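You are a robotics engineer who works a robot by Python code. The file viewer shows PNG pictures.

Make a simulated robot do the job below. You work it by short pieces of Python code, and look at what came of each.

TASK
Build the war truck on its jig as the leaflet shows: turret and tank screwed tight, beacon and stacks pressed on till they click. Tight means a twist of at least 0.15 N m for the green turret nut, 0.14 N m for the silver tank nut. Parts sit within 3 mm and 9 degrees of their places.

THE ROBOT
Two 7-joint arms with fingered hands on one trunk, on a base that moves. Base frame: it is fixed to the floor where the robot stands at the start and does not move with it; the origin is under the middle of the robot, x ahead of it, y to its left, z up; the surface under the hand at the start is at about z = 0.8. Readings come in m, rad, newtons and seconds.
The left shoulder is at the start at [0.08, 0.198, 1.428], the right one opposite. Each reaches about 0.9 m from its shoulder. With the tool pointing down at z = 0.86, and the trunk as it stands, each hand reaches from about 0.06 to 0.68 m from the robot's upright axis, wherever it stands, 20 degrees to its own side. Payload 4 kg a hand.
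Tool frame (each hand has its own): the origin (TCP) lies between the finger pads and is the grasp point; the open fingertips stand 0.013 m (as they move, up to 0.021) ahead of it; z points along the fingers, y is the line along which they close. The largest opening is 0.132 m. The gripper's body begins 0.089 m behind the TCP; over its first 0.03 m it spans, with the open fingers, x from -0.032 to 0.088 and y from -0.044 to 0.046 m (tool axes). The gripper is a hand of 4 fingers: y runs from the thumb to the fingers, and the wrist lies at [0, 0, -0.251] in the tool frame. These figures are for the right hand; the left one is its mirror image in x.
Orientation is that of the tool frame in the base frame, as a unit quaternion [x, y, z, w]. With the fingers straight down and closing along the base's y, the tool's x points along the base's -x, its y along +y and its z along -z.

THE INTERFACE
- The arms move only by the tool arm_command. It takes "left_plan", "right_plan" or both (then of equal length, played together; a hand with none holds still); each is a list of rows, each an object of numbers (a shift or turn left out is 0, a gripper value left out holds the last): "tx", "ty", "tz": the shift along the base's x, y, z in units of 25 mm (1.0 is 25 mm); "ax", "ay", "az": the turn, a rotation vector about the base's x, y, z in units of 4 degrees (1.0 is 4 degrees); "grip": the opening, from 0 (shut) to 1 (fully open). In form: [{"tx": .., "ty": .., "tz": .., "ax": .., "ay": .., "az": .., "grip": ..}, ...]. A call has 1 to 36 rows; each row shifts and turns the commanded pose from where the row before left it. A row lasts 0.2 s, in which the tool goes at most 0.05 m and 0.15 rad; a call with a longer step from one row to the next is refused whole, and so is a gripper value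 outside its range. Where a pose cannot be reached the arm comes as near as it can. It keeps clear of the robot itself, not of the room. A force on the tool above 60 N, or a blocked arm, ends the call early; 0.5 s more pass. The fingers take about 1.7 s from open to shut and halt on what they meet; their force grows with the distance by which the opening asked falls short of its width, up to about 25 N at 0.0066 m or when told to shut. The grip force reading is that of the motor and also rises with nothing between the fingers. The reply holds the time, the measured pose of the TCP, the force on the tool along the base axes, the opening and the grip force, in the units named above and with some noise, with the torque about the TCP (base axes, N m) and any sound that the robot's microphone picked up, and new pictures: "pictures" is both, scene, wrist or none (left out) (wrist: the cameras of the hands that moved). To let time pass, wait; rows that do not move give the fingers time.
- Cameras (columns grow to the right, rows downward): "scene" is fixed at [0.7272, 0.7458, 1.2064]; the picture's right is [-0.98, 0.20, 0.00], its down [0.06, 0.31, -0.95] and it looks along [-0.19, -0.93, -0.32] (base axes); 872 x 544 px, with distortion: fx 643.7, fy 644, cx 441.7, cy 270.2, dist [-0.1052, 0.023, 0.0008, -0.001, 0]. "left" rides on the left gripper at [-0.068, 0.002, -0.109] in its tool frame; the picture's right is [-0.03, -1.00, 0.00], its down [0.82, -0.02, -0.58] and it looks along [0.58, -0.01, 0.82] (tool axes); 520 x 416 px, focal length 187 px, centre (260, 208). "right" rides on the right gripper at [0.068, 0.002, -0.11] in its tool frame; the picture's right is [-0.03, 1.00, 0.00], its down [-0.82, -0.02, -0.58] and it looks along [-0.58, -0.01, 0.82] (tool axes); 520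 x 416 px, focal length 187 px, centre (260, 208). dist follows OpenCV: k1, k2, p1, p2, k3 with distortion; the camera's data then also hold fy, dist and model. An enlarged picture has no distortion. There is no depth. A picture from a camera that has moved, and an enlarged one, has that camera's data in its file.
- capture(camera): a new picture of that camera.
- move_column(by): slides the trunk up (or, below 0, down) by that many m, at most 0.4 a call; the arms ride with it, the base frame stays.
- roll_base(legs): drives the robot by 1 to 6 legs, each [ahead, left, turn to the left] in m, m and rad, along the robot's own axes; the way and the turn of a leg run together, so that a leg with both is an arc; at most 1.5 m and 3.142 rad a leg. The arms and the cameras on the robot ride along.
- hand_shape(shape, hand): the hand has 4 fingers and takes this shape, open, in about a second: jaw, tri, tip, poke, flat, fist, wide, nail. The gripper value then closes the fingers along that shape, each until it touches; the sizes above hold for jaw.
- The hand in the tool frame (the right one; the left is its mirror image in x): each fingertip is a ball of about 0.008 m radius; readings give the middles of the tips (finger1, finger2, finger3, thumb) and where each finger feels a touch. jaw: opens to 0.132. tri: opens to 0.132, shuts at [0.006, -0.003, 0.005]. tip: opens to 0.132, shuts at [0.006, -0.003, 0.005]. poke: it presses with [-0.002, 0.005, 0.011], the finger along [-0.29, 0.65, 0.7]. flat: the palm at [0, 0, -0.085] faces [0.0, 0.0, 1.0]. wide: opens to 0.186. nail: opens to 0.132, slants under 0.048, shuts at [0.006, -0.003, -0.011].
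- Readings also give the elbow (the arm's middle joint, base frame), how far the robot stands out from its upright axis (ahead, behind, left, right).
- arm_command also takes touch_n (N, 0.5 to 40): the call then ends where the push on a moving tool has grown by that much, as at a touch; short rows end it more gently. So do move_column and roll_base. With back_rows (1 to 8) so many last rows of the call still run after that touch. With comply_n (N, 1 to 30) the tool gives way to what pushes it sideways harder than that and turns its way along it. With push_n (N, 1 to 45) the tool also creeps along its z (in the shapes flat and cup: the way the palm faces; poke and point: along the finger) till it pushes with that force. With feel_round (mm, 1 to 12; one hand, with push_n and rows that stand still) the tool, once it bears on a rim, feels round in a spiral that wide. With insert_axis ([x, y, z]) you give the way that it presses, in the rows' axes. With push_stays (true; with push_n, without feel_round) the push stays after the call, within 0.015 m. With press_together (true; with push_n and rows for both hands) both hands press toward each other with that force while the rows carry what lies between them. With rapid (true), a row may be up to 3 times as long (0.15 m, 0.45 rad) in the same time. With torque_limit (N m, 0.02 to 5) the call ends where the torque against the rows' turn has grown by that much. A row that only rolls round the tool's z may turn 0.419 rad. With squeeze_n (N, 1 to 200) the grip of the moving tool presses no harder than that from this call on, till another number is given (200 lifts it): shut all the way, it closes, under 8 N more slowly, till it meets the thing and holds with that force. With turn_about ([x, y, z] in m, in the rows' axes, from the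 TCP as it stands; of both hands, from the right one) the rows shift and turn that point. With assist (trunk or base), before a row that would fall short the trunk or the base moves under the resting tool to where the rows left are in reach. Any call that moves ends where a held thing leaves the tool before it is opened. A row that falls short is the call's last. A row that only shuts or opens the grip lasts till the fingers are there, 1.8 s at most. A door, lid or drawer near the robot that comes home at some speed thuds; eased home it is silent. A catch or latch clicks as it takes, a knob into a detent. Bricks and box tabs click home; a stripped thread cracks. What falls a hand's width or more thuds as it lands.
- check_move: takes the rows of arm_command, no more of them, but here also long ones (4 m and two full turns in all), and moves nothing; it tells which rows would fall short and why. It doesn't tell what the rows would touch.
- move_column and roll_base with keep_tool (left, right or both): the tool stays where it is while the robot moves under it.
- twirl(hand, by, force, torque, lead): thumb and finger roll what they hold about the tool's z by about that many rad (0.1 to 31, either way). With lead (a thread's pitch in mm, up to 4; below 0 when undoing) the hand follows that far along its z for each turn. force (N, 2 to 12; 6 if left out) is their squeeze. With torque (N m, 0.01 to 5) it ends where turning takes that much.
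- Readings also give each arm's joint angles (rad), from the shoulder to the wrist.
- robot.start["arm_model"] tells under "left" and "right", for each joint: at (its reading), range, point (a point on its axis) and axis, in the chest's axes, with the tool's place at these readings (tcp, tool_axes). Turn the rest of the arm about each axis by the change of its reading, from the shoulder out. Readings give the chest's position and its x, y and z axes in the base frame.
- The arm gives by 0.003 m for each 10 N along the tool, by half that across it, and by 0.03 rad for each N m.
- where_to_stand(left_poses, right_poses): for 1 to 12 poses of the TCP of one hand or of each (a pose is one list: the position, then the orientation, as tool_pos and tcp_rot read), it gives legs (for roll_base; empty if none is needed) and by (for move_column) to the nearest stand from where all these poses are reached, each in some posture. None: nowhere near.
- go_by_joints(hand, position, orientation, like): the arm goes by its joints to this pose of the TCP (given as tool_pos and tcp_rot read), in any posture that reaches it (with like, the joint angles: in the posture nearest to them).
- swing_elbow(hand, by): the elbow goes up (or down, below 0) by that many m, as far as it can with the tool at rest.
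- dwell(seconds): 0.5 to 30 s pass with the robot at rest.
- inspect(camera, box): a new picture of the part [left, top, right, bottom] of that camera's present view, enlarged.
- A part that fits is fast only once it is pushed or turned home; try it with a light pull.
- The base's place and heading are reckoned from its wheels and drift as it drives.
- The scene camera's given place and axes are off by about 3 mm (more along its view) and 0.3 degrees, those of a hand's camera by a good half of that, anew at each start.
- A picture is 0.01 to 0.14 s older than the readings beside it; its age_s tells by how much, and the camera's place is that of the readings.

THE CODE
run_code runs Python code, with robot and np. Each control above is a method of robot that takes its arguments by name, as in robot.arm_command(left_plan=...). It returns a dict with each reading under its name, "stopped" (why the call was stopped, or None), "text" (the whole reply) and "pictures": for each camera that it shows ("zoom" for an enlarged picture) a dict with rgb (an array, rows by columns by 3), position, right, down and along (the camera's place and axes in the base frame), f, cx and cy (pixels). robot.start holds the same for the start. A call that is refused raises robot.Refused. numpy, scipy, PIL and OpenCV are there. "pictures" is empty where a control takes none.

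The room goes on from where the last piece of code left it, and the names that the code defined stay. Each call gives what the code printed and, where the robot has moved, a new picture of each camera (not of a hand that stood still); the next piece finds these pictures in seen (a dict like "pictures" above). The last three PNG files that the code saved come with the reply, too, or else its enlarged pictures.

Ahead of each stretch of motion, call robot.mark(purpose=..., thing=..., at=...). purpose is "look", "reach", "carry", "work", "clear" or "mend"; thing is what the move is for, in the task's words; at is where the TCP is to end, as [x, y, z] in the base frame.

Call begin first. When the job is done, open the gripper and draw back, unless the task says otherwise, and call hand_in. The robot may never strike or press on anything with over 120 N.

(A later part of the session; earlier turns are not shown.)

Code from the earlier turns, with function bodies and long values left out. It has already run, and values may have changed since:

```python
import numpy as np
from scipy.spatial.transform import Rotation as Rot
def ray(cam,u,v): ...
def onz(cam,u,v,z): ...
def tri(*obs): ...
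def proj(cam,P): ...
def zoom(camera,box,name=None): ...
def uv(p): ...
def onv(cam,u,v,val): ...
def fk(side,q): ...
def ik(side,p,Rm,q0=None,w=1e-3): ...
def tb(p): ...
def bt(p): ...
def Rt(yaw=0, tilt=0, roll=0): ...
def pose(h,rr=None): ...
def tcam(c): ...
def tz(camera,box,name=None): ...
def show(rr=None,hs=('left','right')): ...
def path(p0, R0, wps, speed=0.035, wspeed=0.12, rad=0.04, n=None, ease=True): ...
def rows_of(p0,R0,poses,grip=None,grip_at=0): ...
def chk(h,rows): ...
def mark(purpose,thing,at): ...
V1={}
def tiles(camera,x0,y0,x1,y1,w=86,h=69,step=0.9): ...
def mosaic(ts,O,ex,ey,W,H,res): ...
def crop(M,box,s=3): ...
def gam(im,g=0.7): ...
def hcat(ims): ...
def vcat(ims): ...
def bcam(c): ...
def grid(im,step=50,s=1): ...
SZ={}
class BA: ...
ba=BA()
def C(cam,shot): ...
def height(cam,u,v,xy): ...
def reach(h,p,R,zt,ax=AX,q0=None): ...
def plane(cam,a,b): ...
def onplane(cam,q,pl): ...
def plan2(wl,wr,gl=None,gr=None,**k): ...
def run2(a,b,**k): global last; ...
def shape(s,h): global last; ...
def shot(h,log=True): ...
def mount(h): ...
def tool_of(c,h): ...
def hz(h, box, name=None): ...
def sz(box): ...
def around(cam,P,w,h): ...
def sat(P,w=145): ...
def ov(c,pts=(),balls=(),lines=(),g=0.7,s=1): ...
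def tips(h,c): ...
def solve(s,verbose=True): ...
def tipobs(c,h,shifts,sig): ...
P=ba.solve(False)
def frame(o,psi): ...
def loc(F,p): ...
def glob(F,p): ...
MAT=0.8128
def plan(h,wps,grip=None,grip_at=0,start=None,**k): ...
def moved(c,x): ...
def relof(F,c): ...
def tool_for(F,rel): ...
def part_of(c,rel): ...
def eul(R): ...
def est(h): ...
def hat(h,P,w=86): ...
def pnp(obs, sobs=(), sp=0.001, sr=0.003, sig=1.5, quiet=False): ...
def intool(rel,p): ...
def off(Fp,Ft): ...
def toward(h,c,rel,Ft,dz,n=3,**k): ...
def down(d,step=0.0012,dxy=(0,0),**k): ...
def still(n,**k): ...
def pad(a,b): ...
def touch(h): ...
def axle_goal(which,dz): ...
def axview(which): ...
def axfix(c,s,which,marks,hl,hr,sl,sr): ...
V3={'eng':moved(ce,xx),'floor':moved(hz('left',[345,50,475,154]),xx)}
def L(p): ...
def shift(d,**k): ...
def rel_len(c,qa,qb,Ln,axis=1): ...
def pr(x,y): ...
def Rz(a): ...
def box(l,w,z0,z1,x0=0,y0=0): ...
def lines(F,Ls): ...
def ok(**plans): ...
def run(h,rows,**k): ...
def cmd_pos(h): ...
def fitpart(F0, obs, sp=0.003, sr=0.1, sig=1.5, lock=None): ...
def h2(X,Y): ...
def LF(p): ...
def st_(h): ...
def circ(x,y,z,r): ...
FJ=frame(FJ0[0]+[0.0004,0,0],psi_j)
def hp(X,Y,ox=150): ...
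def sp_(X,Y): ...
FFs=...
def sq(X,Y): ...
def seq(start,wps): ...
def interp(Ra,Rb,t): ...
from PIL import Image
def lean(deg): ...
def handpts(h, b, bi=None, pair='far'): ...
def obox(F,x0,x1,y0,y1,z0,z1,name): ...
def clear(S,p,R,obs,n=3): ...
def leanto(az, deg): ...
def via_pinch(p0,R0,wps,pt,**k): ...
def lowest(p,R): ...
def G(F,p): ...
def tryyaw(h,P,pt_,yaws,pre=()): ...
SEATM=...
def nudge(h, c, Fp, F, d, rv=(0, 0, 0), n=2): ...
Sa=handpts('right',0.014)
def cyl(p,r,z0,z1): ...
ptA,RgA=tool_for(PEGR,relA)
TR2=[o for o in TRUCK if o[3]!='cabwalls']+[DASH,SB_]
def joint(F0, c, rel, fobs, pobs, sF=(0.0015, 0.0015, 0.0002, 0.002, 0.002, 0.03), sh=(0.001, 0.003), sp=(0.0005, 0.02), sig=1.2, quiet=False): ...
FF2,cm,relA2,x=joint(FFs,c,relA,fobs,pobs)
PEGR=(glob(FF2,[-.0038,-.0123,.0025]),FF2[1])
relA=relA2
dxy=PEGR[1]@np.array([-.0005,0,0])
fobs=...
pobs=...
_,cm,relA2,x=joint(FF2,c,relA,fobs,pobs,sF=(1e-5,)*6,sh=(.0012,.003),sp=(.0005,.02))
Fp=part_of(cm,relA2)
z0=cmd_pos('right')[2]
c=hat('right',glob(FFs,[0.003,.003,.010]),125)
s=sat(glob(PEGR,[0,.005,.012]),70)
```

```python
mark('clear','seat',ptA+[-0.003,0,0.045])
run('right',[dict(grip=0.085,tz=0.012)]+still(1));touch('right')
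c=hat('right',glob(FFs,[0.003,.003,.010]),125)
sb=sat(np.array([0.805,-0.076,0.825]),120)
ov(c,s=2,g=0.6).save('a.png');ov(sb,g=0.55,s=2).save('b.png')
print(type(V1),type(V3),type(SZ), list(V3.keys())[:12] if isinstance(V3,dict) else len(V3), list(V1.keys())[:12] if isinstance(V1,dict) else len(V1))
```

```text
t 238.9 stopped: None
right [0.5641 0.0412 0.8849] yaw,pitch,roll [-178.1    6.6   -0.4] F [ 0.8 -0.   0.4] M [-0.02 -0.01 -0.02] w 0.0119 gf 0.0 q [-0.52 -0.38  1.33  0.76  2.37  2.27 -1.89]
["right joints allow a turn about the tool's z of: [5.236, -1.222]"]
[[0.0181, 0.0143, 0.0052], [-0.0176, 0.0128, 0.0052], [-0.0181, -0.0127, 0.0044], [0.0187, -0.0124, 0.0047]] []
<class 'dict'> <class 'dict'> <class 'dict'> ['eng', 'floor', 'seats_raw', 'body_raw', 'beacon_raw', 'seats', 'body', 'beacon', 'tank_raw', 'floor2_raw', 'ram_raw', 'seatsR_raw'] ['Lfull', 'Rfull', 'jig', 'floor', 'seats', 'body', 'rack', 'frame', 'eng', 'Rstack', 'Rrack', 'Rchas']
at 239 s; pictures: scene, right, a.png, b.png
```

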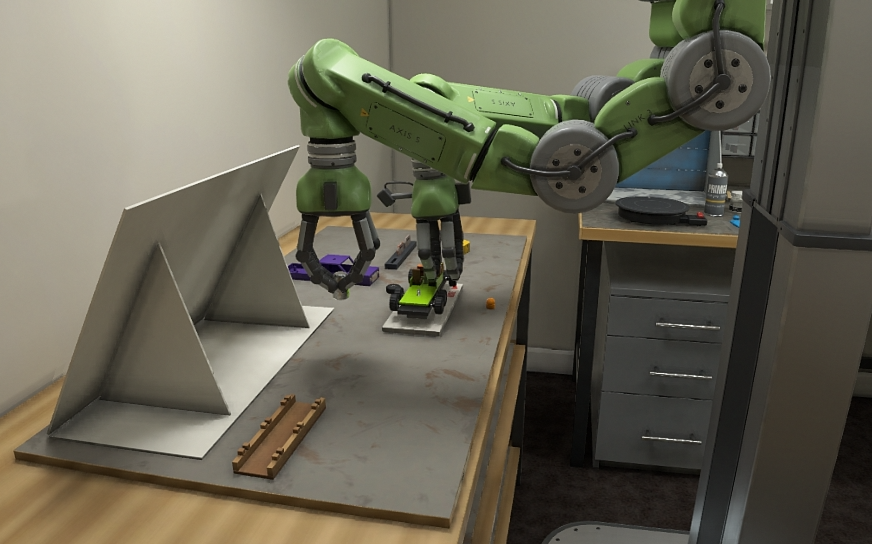

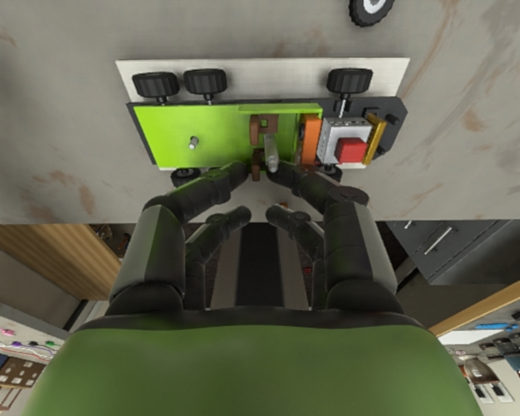

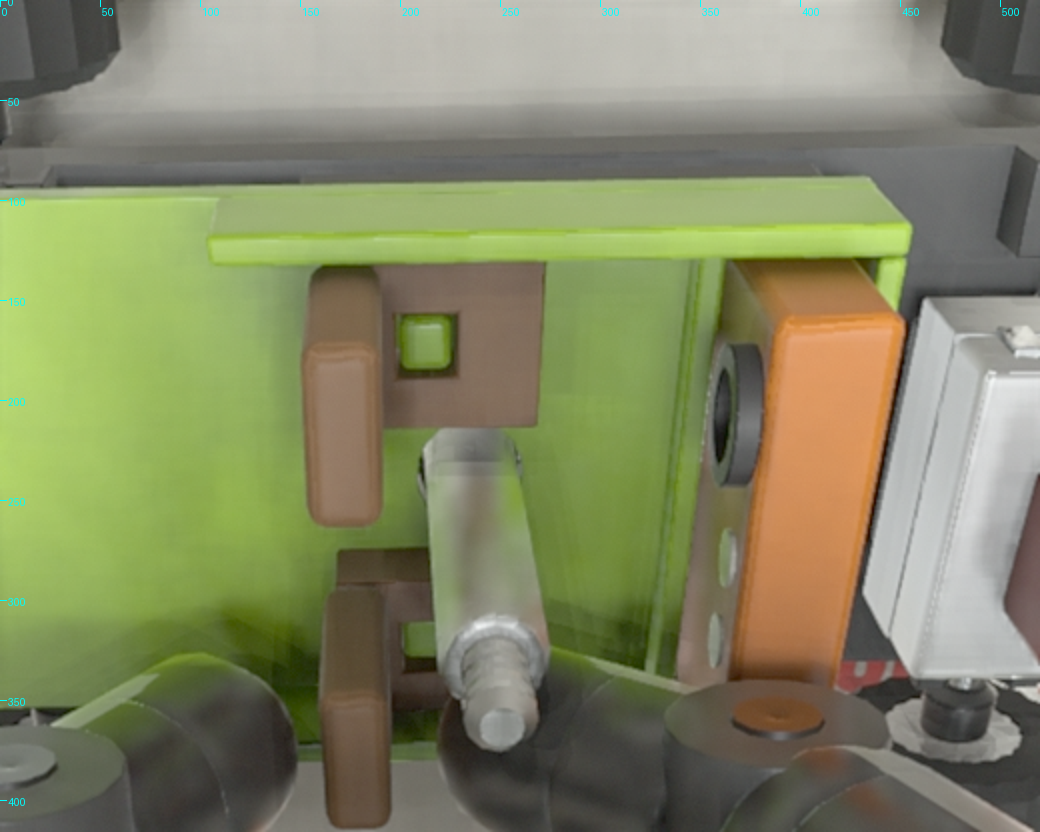

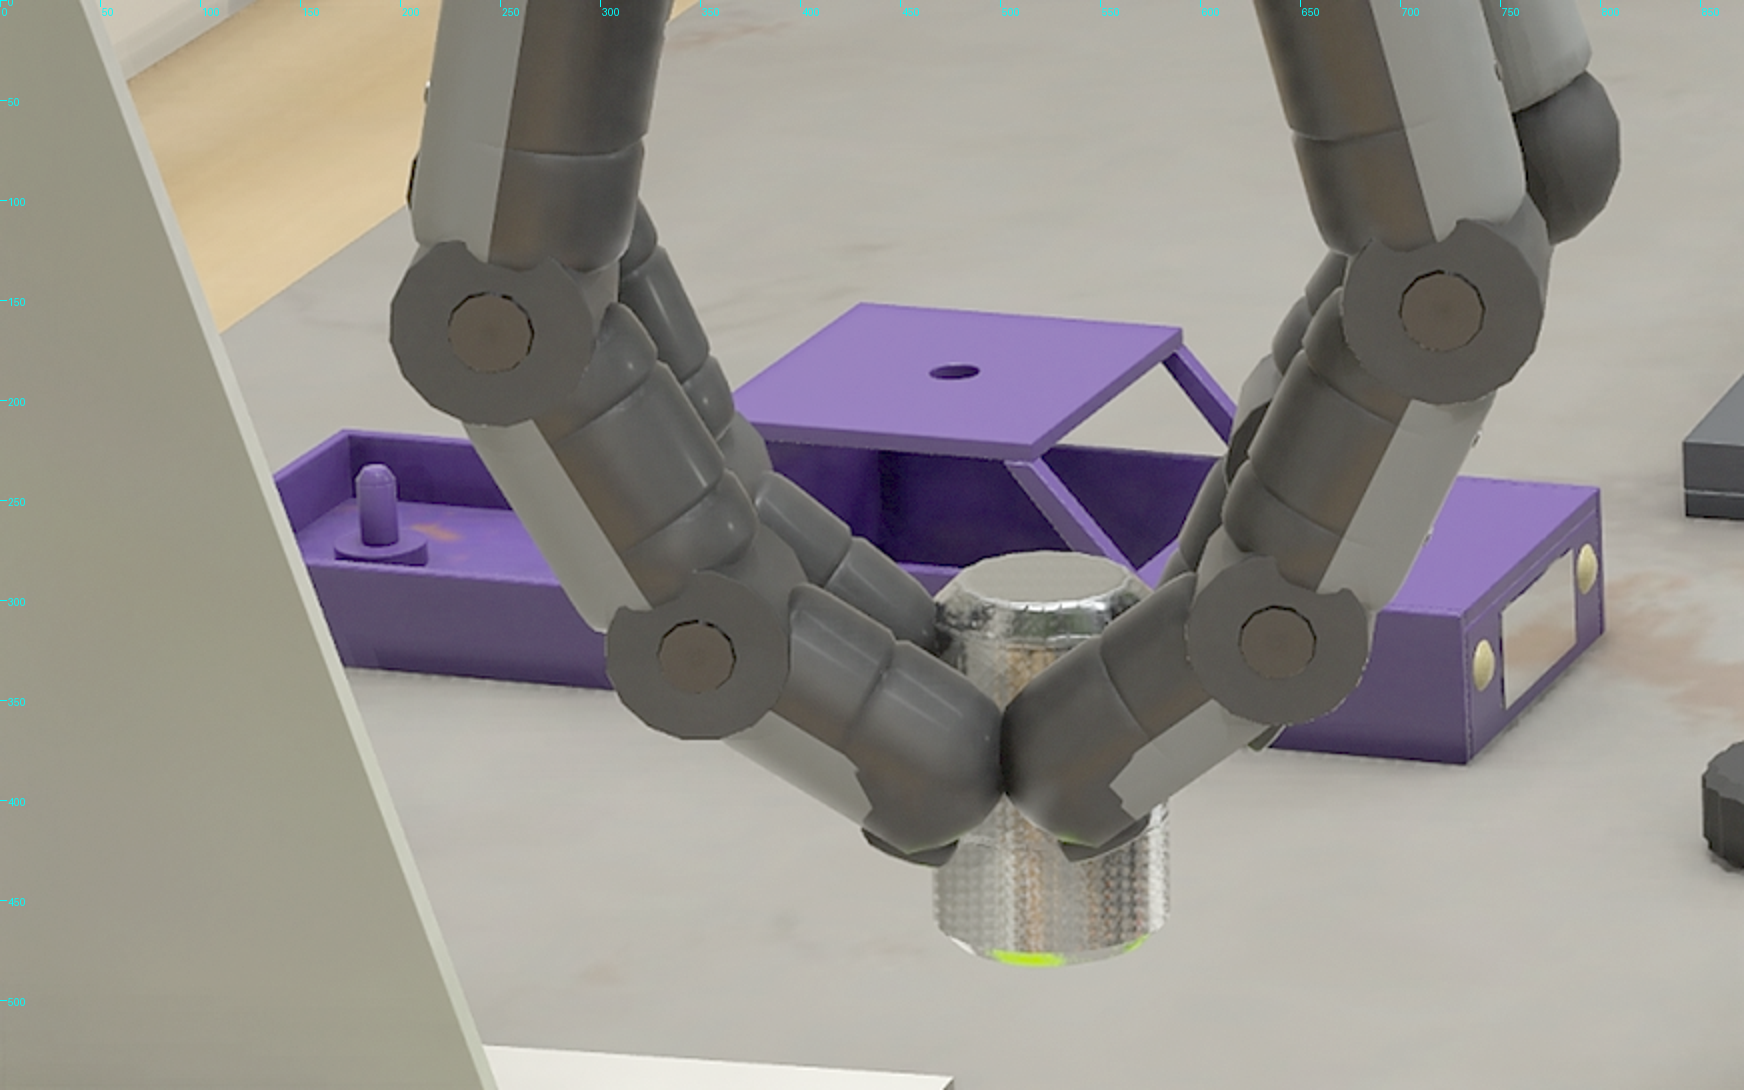

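```python
print(list(SZ.keys()))
ov(V3['body'],s=2,g=0.55).save('a.png');ov(V1['body'],s=2,g=0.55).save('b.png')
k=[k for k in SZ if 'body' in k];print(k)
if k: ov(SZ[k[0]],s=2,g=0.55).save('c.png')
print(V3['body']['position'],V1['body']['position'],'raw' in V1['body'])
```

```text
['jig', 'far', 'left', 'tray']
[]
[0.5953 0.0675 0.9495] [0.7634 0.0443 1.1283] False
at 239 s; pictures: a.png, b.png
```

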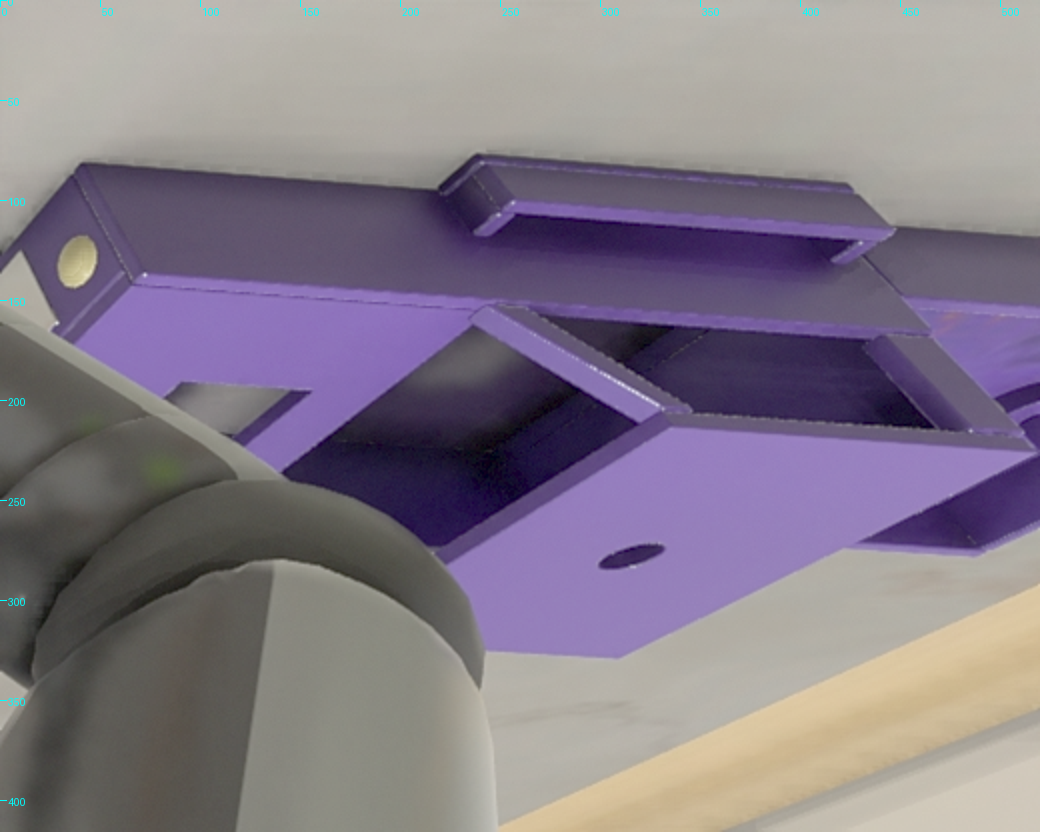

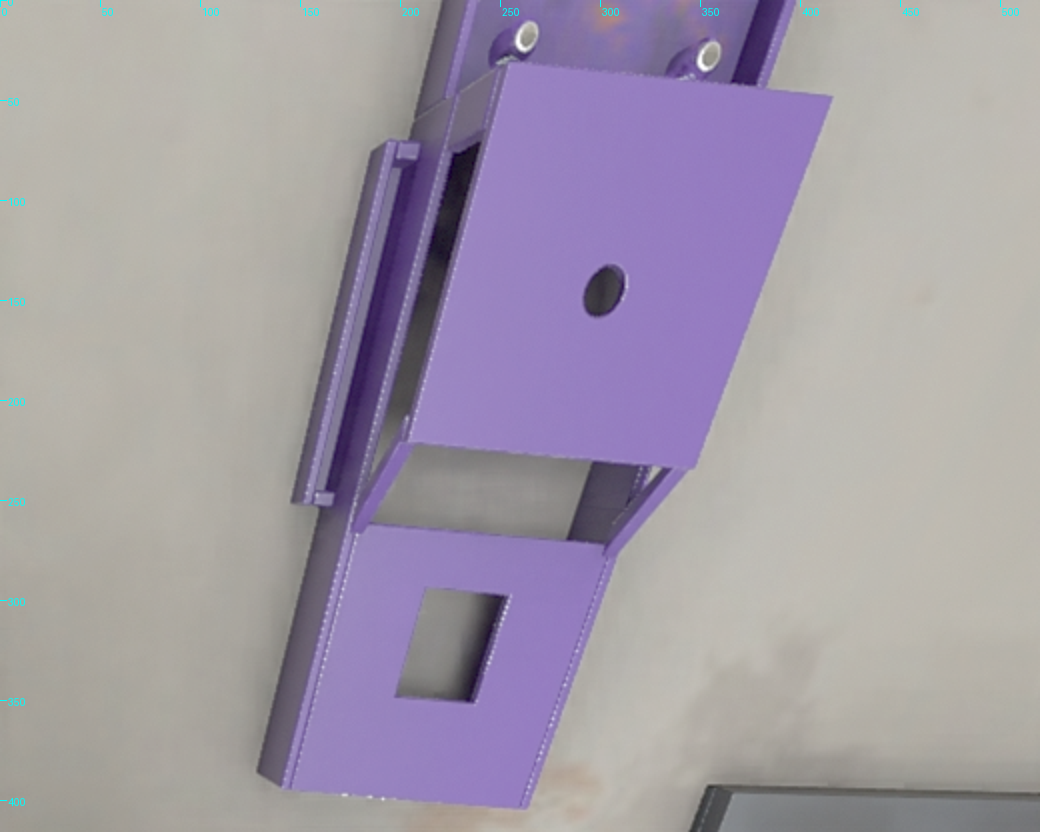

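```python
print([k for k in dir(ba) if not k.startswith('_')], getattr(ba,'shots',None))
print({k:np.round(v,4) for k,v in P.items() if any(t in str(k) for t in('roof','hood','bed','peg','tur','sp'))} if isinstance(P,dict) else type(P))
nb_=onz(sb,733,382,MAT);fb_=onz(sb,802,315,MAT);print('nose bottom',nb_,fb_,np.linalg.norm(nb_-fb_),'hood z',height(sb,733,308,nb_),height(sb,800,244,fb_))
print('side',onz(sb,171,333,MAT),onz(sb,305,344,MAT))
for q in[(430,151.5),(591,164),(516,222),(477,186)]: print(onz(sb,*q,.8494))
v1=V1['body']
for q in[(254,31),(416.5,48),(347.5,233.5),(204,220.5),(302,145)]: print('v1',onz(v1,*q,.8494))
Image.new('RGB',(8,8)).save('a.png')
```

```text
['add', 'corr', 'obs', 'pts', 'solve', 'tip', 'x', 'zc'] None
{'bedh': array([ 0.8484, -0.0781,  0.8167]), 'pegL': array([ 0.8269, -0.0622,  0.8254]), 'pegR': array([ 0.8257, -0.0921,  0.8256]), 'roof': array([ 0.7945, -0.0758,  0.8494]), 'spare': array([ 0.6696, -0.0283,  0.8227])}
nose bottom [ 0.7188 -0.0464  0.8128] [ 0.7168 -0.0977  0.8128] 0.0513784717396733 hood z [ 0.7181 -0.0466  0.8321] [ 0.7167 -0.0978  0.832 ]
side [ 0.8697 -0.0525  0.8128] [ 0.8331 -0.0515  0.8128]
[ 0.8169 -0.1013  0.8494]
[ 0.7724 -0.0993  0.8494]
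[ 0.7745 -0.0501  0.8494]
[ 0.7944 -0.0759  0.8494]
v1 [ 0.8221 -0.0559  0.8494]
v1 [ 0.8201 -0.1064  0.8494]
v1 [ 0.775  -0.1044  0.8494]
v1 [ 0.7769 -0.0541  0.8494]
v1 [ 0.7971 -0.0801  0.8494]
at 239 s; pictures: a.png
```

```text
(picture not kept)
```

```python
print(list(ba.x.keys()) if isinstance(ba.x,dict) else type(ba.x))
v1=C(V1['body'],'L1') if 'L1' in ba.x else V1['body']
ax_b=np.array([0.7188,-0.0464])+np.array([0.7168,-0.0977]);ax_b=ax_b/2-np.array([0.8484,-0.0781]);psiB=np.degrees(np.arctan2(ax_b[1],ax_b[0]))+90;print(psiB)
FBody=frame([0.7944,-0.0757,MAT],psiB)
def LB(p): return (loc(FBody,p)*1000).round(1)
for q in[(254,31),(416.5,48),(347.5,233.5),(204,220.5),(302,145)]: print('roof',LB(onz(v1,*q,.8494)))
for q in[(213,294),(256,298),(238,351.5),(197,348),(182,262),(303,272),(141,394),(263.5,404)]: print('hood',LB(onz(v1,*q,.8321)))
print('nose bottom',LB(onz(v1,128.5,385,MAT)),'pocket bottom',LB(onz(v1,145.5,250,MAT)),LB(onz(v1,186,76,MAT)))
pb_=onz(v1,145.5,250,MAT);zt_=height(v1,152,251.5,pb_);print('pocket top',LB(zt_))
v3=V3['body']
pb3=onz(v3,239,77,MAT);print('v3 pocket bottom',LB(pb3),LB(onz(v3,425,92,MAT)),'top',LB(height(v3,257,100,pb3)),'nose',LB(onz(v3,41,81,MAT)),LB(height(v3,72,137,onz(v3,41,81,MAT))))
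zt_=height(v3,257,100,pb3)[2]
for q in[(257,100),(448,116),(258,107),(429,120),(243,118),(416,131),(238,118)]: print(' v3 top',q,LB(onz(v3,*q,zt_)))
for q in[(152,251.5),(195,70),(209.5,72),(208,80),(199,80),(158,246),(167,247),(166,253)]: print(' v1 top',q,LB(onz(v1,*q,zt_)))
print('bed',LB(onz(sb,171,333,MAT)),LB(height(sb,155,282,onz(sb,152,331,MAT))),LB(onz(sb,172,215,.8248)),'peg',LB(onplane(sb,(188,233),(FBody[0],FBody[1][:,1]))),LB(onplane(sb,(190,273),(FBody[0],FBody[1][:,1]))),[LB(P[k]) for k in('bedh','pegL','pegR','roof')])
Image.new('RGB',(8,8)).save('a.png')
```

```text
['mL', 'mR', 'mS', 'drift', 'L1', 'R1', 'L3', 'L2', 'R0', 'L0', 'R4', 'L4']
267.3476889348499
roof [-23.7 -24.9  36.6]
roof [-23.9  24.8  36.6]
roof [20.6 25.  36.6]
roof [ 20.9 -24.6  36.6]
roof [-0.1  0.  36.6]
hood [41.  -7.9 19.3]
hood [41.   8.7 19.3]
hood [58.8  8.4 19.3]
hood [58.8 -8.  19.3]
hood [ 32.3 -22.7  19.3]
hood [31.8 22.9 19.3]
hood [ 76.6 -25.3  19.3]
hood [76.3 25.8 19.3]
nose bottom [ 76.1 -25.5   0. ] pocket bottom [ 29.3 -31.7   0. ] [-19.5 -31.6   0. ]
pocket top [ 29.8 -31.6   9. ]
v3 pocket bottom [ 30.3 -31.1   0. ] [-19.2 -31.1   0. ] top [ 30.3 -31.1   8.1] nose [ 77.3 -25.2   0. ] [ 77.3 -25.2  19.3]
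 v3 top (257, 100) [ 30.3 -31.1   8.1]
 v3 top (448, 116) [-19.6 -30.8   8.1]
 v3 top (258, 107) [ 28.1 -29.    8.1]
 v3 top (429, 120) [-16.6 -29.1   8.1]
 v3 top (243, 118) [ 28.4 -25.3   8.1]
 v3 top (416, 131) [-17.5 -25.4   8.1]
 v3 top (238, 118) [ 29.6 -25.2   8.1]
 v1 top (152, 251.5) [ 29.8 -31.3   8.1]
 v1 top (195, 70) [-19.7 -31.4   8.1]
 v1 top (209.5, 72) [-19.6 -26.4   8.1]
 v1 top (208, 80) [-17.6 -26.2   8.1]
 v1 top (199, 80) [-17.4 -29.2   8.1]
 v1 top (158, 246) [ 28.  -29.6   8.1]
 v1 top (167, 247) [ 28.  -26.1   8.1]
 v1 top (166, 253) [ 29.8 -25.9   8.1]
bed [-74.1 -26.6   0. ] [-78.  -25.6  13. ] [-100.6   28.3   12. ] peg [-81.3   0.   17.6] [-81.6   0.    6.7] [array([-54. ,  -0.1,   3.9]), array([-31.9, -15. ,  12.6]), array([-32.1,  14.9,  12.8]), array([-0.1,  0.1, 36.6])]
at 239 s; pictures: a.png
```

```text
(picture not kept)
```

```python
def rect(x0,x1,y0,y1,z): return [[(x0/1e3,y0/1e3,z/1e3),(x1/1e3,y0/1e3,z/1e3),(x1/1e3,y1/1e3,z/1e3),(x0/1e3,y1/1e3,z/1e3),(x0/1e3,y0/1e3,z/1e3)]]
BODYM=rect(-23.8,20.8,-24.9,24.9,36.6)+rect(32,76.6,-25.5,25.5,19.3)+rect(41,58.8,-8.2,8.2,19.3)+rect(-100,76.6,-25.5,25.5,0)+circ(0,0,.0366,.0032)+circ(-.054,0,.0039,.0032)+rect(-19.5,30,-31.3,-25.5,8.5)+rect(-19.5,30,25.5,31.3,8.5)
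mid=np.array([0,0,0.005]);Rb=Rt(psiB-270);gb=glob(FBody,[0.003,0,0.0168])
p0,R0=st_('right');pp=p0+R0@mid
wps=[(pp+[-0.002,0,0.02],R0),(pp+[0.0,-0.003,0.048],Rt(172)),(np.array([0.69,-0.03,0.925]),Rt(85)),(gb+[0,0,0.06],Rt(psiB-266)),(gb+[0,0,0.028],Rb)]
poses=via_pinch(p0,R0,wps,mid,speed=0.022,wspeed=0.142,rad=0.02)
SA_=obox(PEGR,-.0085,-.0037,-.0061,.0061,0,.0258,'seatA');BD=obox(FBody,-.024,.021,-.025,.025,0,.0366,'roof')
print(len(poses),[clear(Sa if i<6 else handpts('right',.042),p,R,TR2+[SA_,BD],1)[0][:2] for i,(p,R) in enumerate(poses)][::2])
rows=rows_of(p0,R0,poses,grip=0.51,grip_at=7)
pg=gb-Rb@mid;ptT=glob(FJ,[-.0271,0,.0075+.0168+.005])
print(robot.check_move(right_plan=rows+[shift([0,0,-.03]),shift([0,0,.09])]+rows_of(pg+[0,0,.088],Rb,[(ptT+[0,0,.06],Rt(91.4)),(ptT,Rt(91.4))])[:36-len(rows)-2])['text'][:300])
Image.new('RGB',(8,8)).save('a.png')
```

```text
27 [(np.float64(3.1), 'seatA'), (np.float64(17.3), 'post'), (np.float64(20.8), 'post'), (np.float64(32.3), 'post'), (np.float64(36.0), 'engine'), (np.float64(35.8), 'engine'), (np.float64(38.3), 'engine'), (np.float64(47.0), 'engine'), (np.float64(52.7), 'wheel'), (np.float64(50.7), 'roof'), (np.float64(44.0), 'roof'), (np.float64(37.5), 'roof'), (np.float64(24.8), 'roof'), (np.float64(10.9), 'roof')]
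every row is in reach
right fingertips at the last pose, as now bent (base frame): [[0.543, -0.214, 0.87], [0.557, -0.181, 0.87], [0.581, -0.191, 0.87], [0.567, -0.225, 0.87]]
at 239 s; pictures: scene, a.png
```

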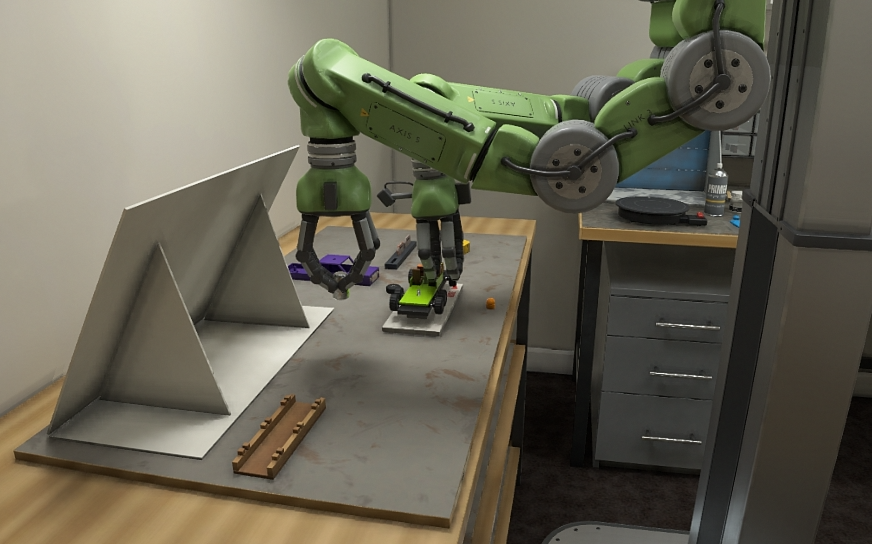

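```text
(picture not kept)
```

```python
mark('reach','body',pg)
run('right',rows);touch('right');touch('left')
c=hat('right',glob(FBody,[0.02,0,.025]),220)
ov(c,s=3,g=0.55,balls=[(t,.008) for t in tips('right',c)],lines=lines(FBody,BODYM)).save('a.png')
s=sat(glob(FJ,[-.03,0,.015]),100);ov(s,s=2,g=0.6).save('b.png')
print(LB(c['tp']+c['tR']@mid),eul(c['tR']))
```

```text
t 244.8 stopped: None
right [ 0.7912 -0.0775  0.8625] yaw,pitch,roll [-2.9  0.3 -0.2] F [ 0.2 -0.4  0.2] M [0.01 0.02 0.02] w 0.0664 gf 0.1 q [-0.14  0.59  0.29  0.74  2.48  2.    1.11]
["right joints allow a turn about the tool's z of: [1.92, -4.189]"]
[[0.0185, 0.0406, 0.0065], [-0.018, 0.0405, 0.0047], [-0.0179, -0.0403, 0.0048], [0.0184, -0.0411, 0.0052]] []
[[-0.0186, 0.0159, 0.0044], [0.0182, 0.0109, 0.0028], [0.0182, -0.011, 0.0036], [-0.0182, -0.0165, 0.0064]] ['left_touch: [[-0.0204, 0.0106, 0.0054], -, -, [-0.0185, -0.0118, 0.0065]]']
[ 2.6  2.1 44.8] [-2.96  0.32 -0.15]
at 245 s; pictures: scene, right, a.png, b.png
```

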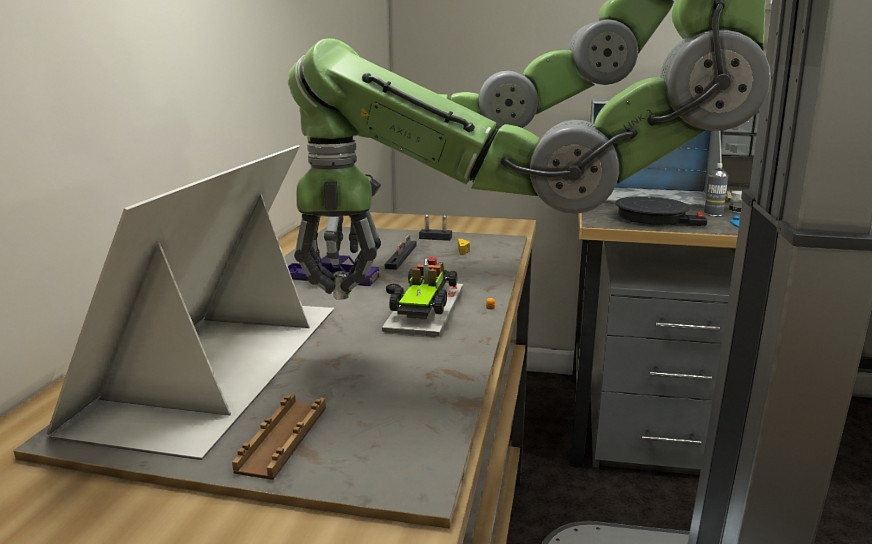

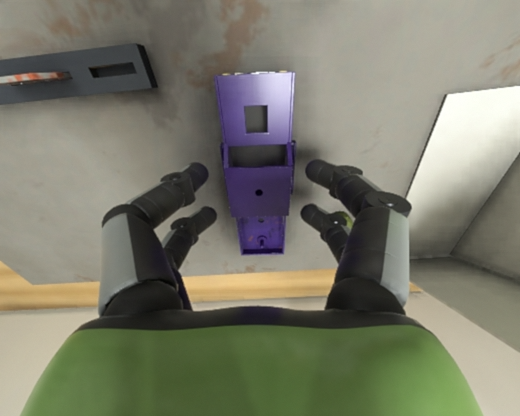

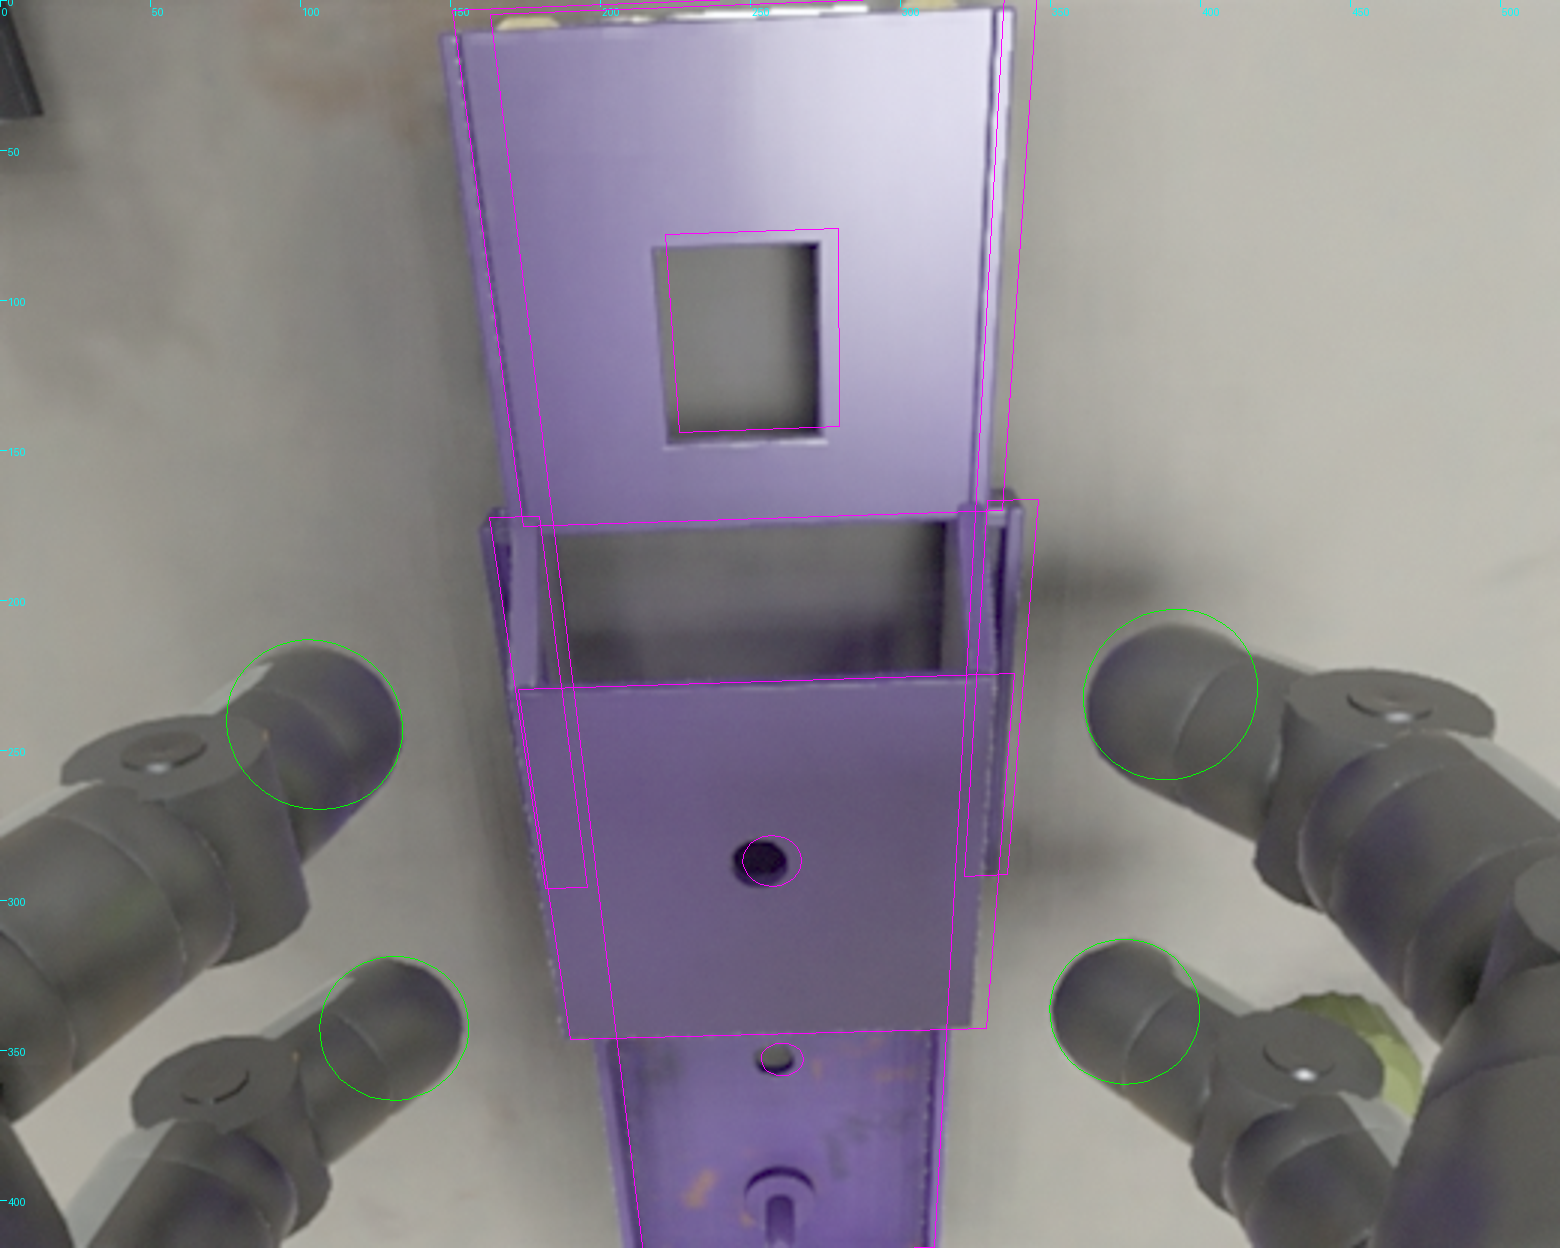

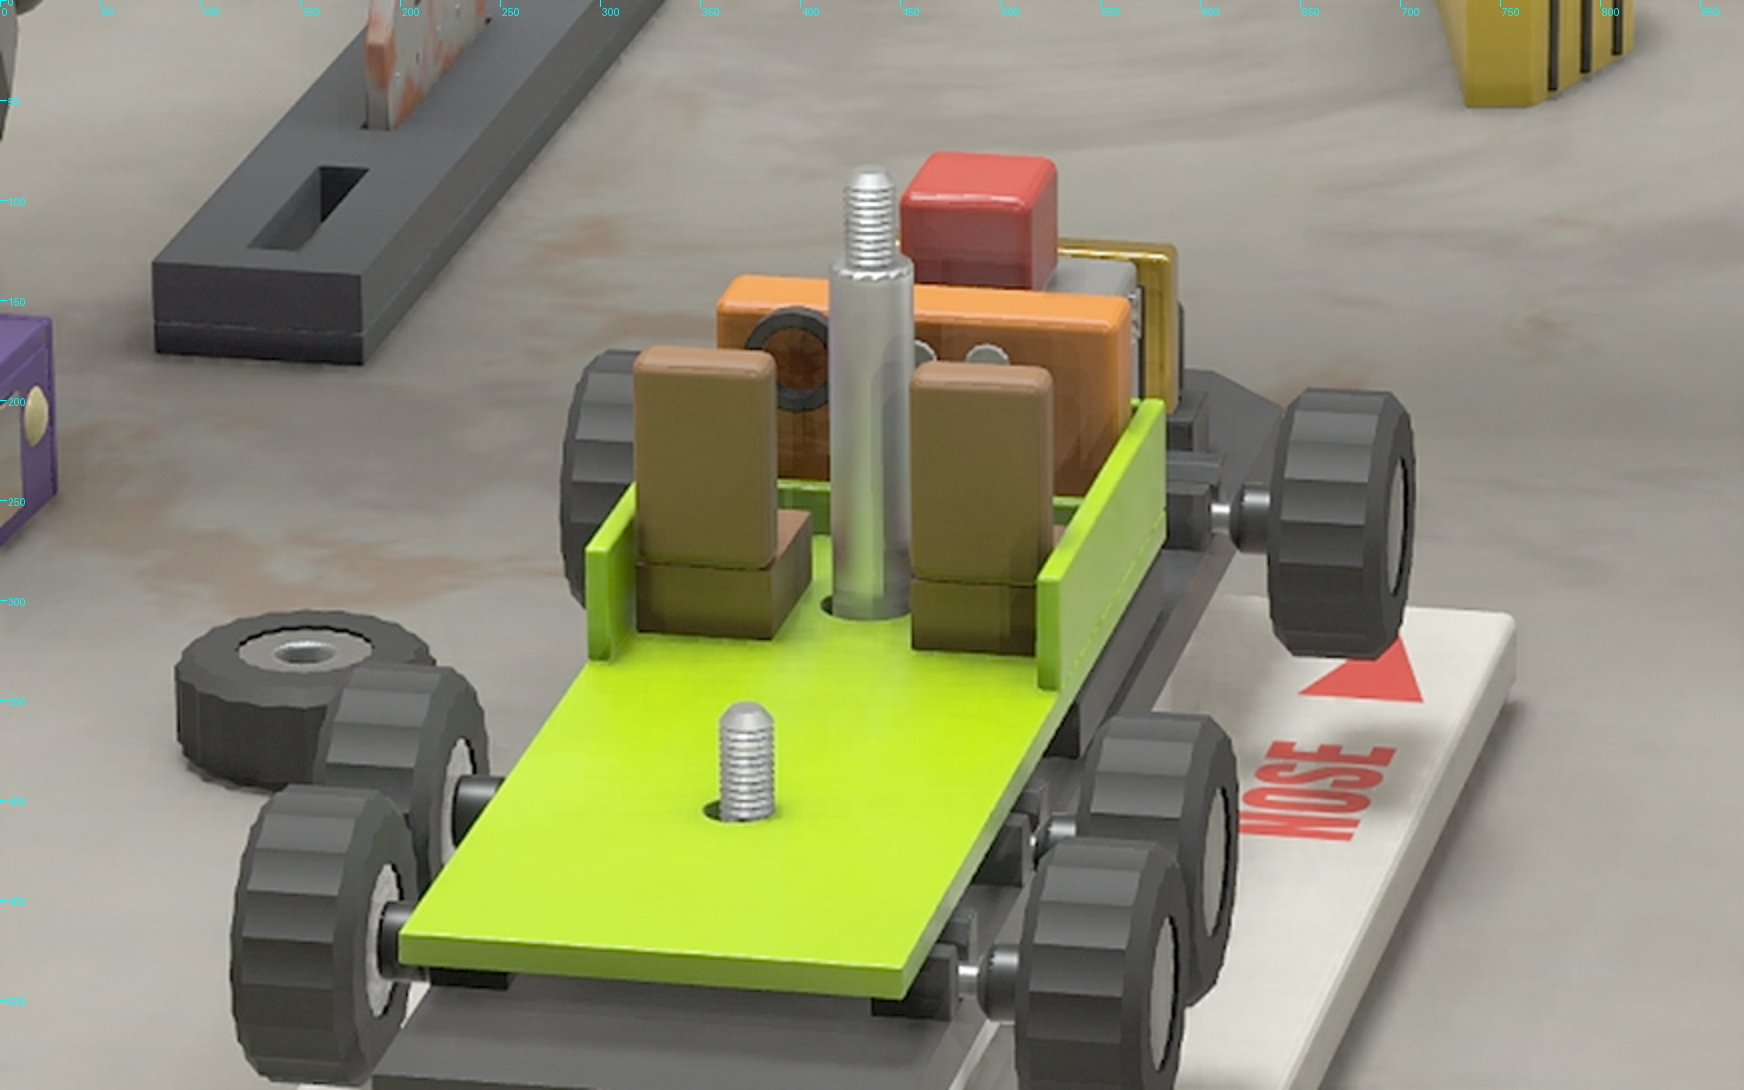

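```python
obs=[(c,(76.6,25.5,19.3),None,(147,11.5)),(c,(76.6,-25.5,19.3),None,(338.5,2.5)),(c,(58.8,8.2,19.3),None,(217,82)),(c,(58.8,-8.2,19.3),None,(273.5,80)),(c,(41,-8.2,19.3),None,(276,147.5)),(c,(41,8.2,19.3),None,(221,149.5)),(c,(20.8,24.9,36.6),None,(170.5,230)),(c,(20.8,-24.9,36.6),None,(332,225.5)),(c,(-23.8,24.9,36.6),None,(187.5,345.5)),(c,(-23.8,-24.9,36.6),None,(324,342)),(c,(0,0,36.6),None,(253,288)),(c,(-54,0,3.9),None,(258,353))]
FB2=fitpart(FBody,obs,sp=[.003,.003,.002],sr=[.004,.004,.05]);off(FB2,FBody)
l=loc(FB2,c['tp']+c['tR']@mid);print(l)
d=FB2[1]@(np.array([.003,0,.0168])-l);dyaw=np.degrees(Rot.from_matrix(FB2[1]@FBody[1].T@Rb@c['tR'].T).as_rotvec());print(d,dyaw)
b=rows_of(c['tp'],c['tR'],path(c['tp'],c['tR'],[(c['tp']+[d[0],d[1],-.010],Rz(dyaw[2])@c['tR']),(c['tp']+d,Rz(dyaw[2])@c['tR'])],speed=0.007,rad=0.005))
a=[dict(grip=0.0)]+still(len(b)-1)
run2(a,b,squeeze_n=10);touch('right');touch('left')
c=hat('right',glob(FBody,[0.02,0,.025]),250)
ov(c,s=3,g=0.55,balls=[(t,.008) for t in tips('right',c)],lines=lines(FB2,BODYM)).save('a.png')
print(loc(FB2,c['tp']+c['tR']@mid),eul(c['tR']))
```

```text
fit res [ 0.4 -0.8 -0.4 -0.2  0.4  1.1  0.3  0.8 -1.5 -2.1  1.2 -2.2 -0.6  1.8 -0.2  0.7  0.2  0.6  0.1  0.2  0.2 -0.3 -0.  -0.2]
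part vs place: mm [-1.41  1.43 -2.13] deg [-0.01  0.02  0.14]
[0.004  0.0006 0.047 ]
[ 0.0011  0.0006 -0.0302] [ 0.1626 -0.3392  0.4486]
t 246.5 stopped: None
left [0.6649 0.2359 0.9272] yaw,pitch,roll [-74.6   0.2  -0.1] F [-0.1  0.3 -0.9] M [0.02 0.03 0.  ] w 0.0138 gf 4.5 q [-0.01 -0.07  0.82  1.25  2.03  2.66  2.31]
right [ 0.7936 -0.0759  0.8338] yaw,pitch,roll [-2.4  0.3 -0.3] F [-0.7 -0.5 -1.2] M [-0.02  0.    0.02] w 0.0664 gf 0.1 q [-0.15  0.66  0.19  0.68  2.55  1.86  1.17]
["left joints allow a turn about the tool's z of: [5.585, -0.873]", "right joints allow a turn about the tool's z of: [1.745, -4.189]"]
[[0.0185, 0.0406, 0.0065], [-0.018, 0.0405, 0.0047], [-0.0179, -0.0403, 0.0048], [0.0184, -0.0411, 0.0052]] []
[[-0.0172, 0.0171, 0.0045], [0.0178, 0.0081, 0.0034], [0.0183, -0.0085, 0.003], [-0.0173, -0.0158, 0.0061]] ['left_touch: [[-0.0196, 0.0112, 0.0064], -, -, [-0.0191, -0.012, 0.0061]]']
[ 0.0024 -0.0018  0.0182] [-2.36  0.34 -0.22]
at 247 s; pictures: scene, right, a.png
```

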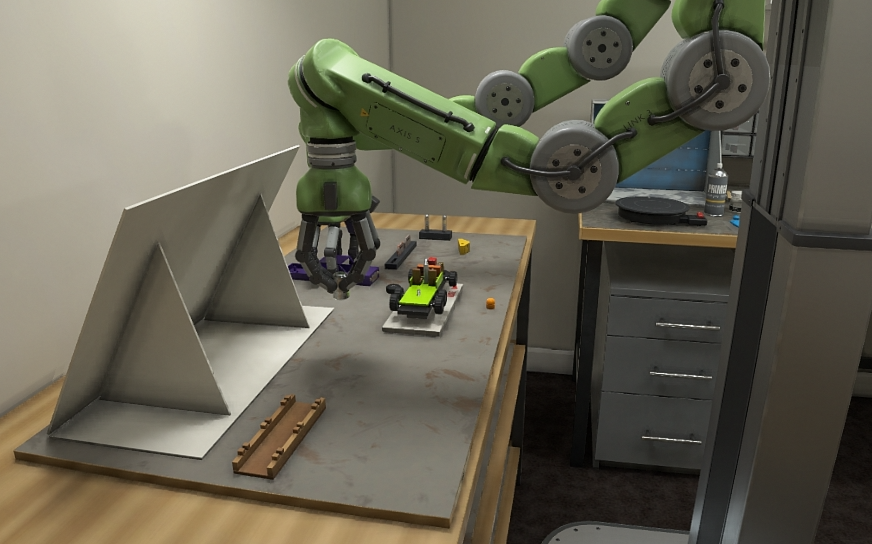

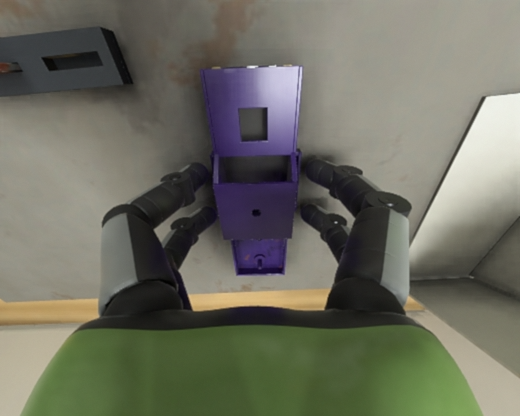

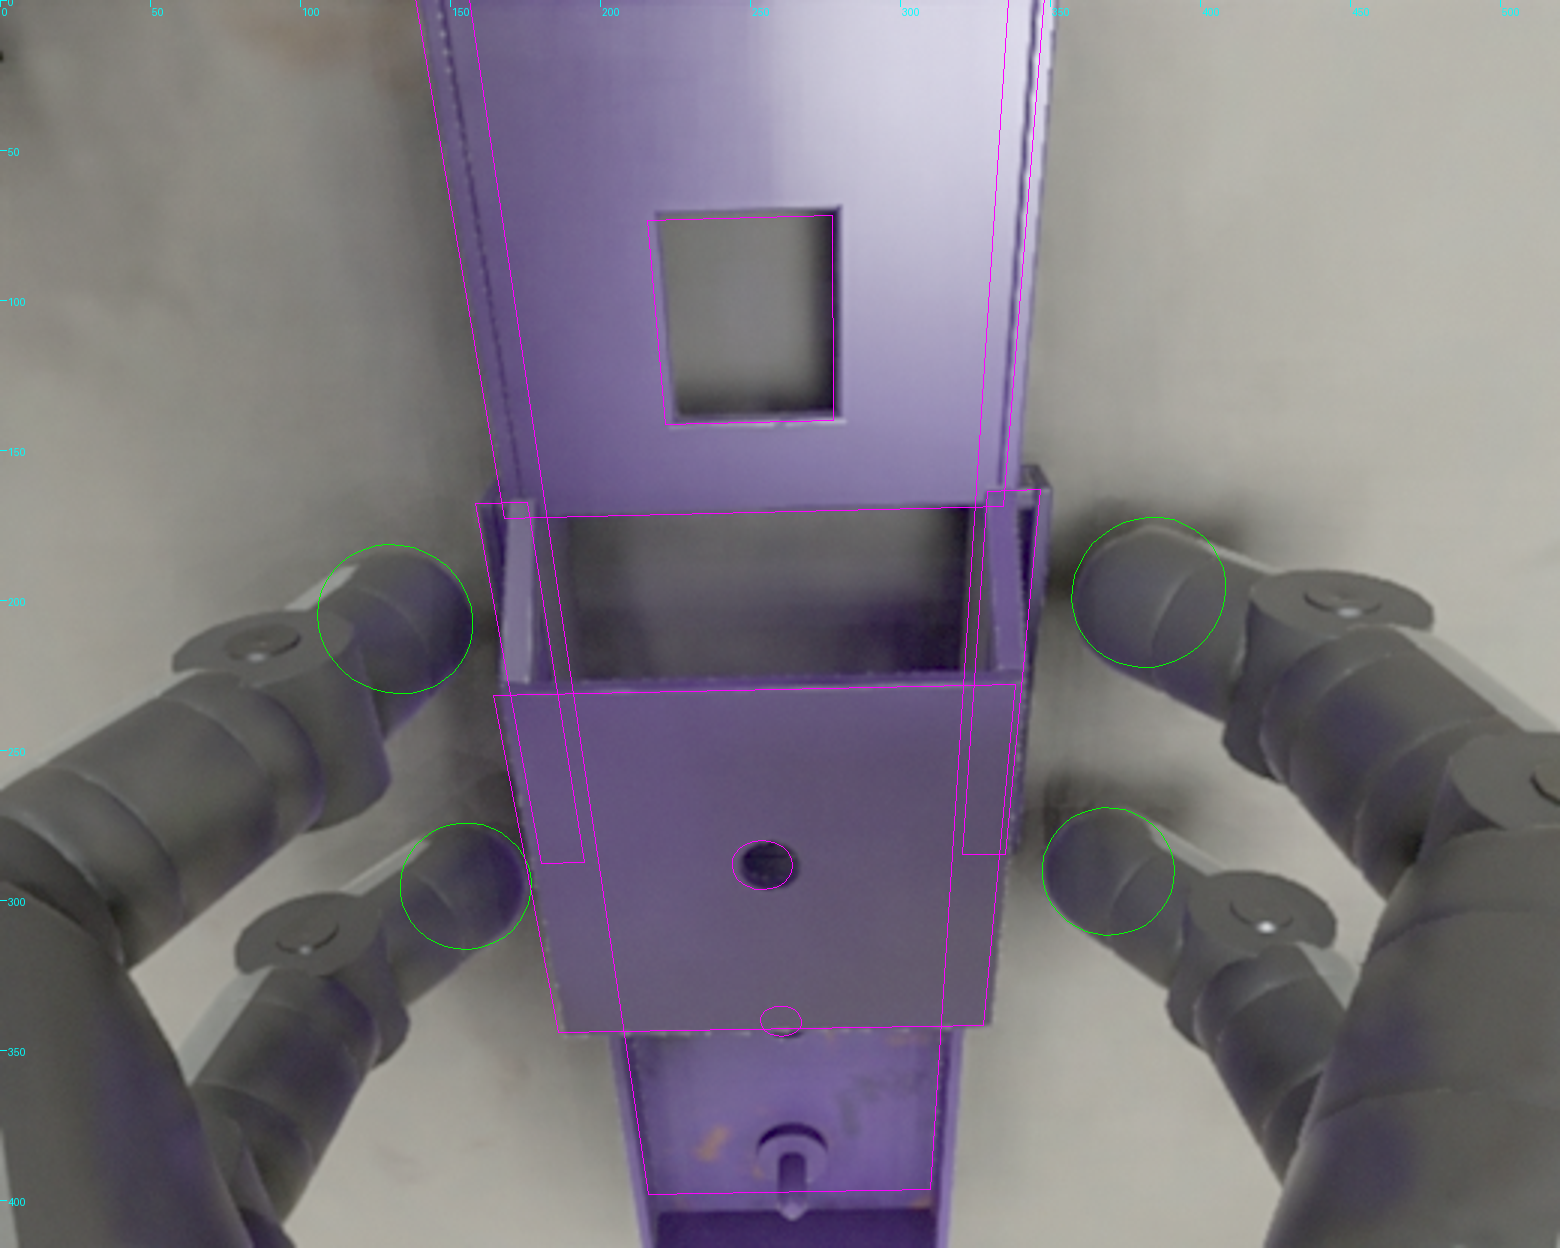

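```python
run('right',[shift(FB2[1]@[0,.001,-.0003]),dict(grip=0.30)],squeeze_n=12);touch('right')
c=hat('right',glob(FBody,[0.032,0,.025]),270)
ov(c,s=3,g=0.55).save('a.png');cb=c
print(loc(FB2,c['tp']+c['tR']@mid),eul(c['tR']))
```

```text
t 247.8 stopped: None
right [ 0.7933 -0.076   0.8339] yaw,pitch,roll [-2.3  0.3 -0.3] F [ 0.5 -0.1  4.3] M [ 0.1  -0.09  0.02] w 0.0486 gf 10.4 q [-0.14  0.65  0.19  0.68  2.55  1.86  1.17]
["right joints allow a turn about the tool's z of: [1.745, -4.189]"]
[[0.0177, 0.0321, 0.0054], [-0.018, 0.0321, 0.0055], [-0.0184, -0.0317, 0.0044], [0.0179, -0.032, 0.0051]] ['right_touch: [[0.0189, 0.0303, 0.0097], [-0.0179, 0.0306, 0.0093], [-0.018, -0.0293, 0.0101], [0.0173, -0.0258, 0.006]]']
[ 0.0022 -0.0006  0.0181] [-2.36  0.3  -0.24]
at 248 s; pictures: scene, right, a.png
```

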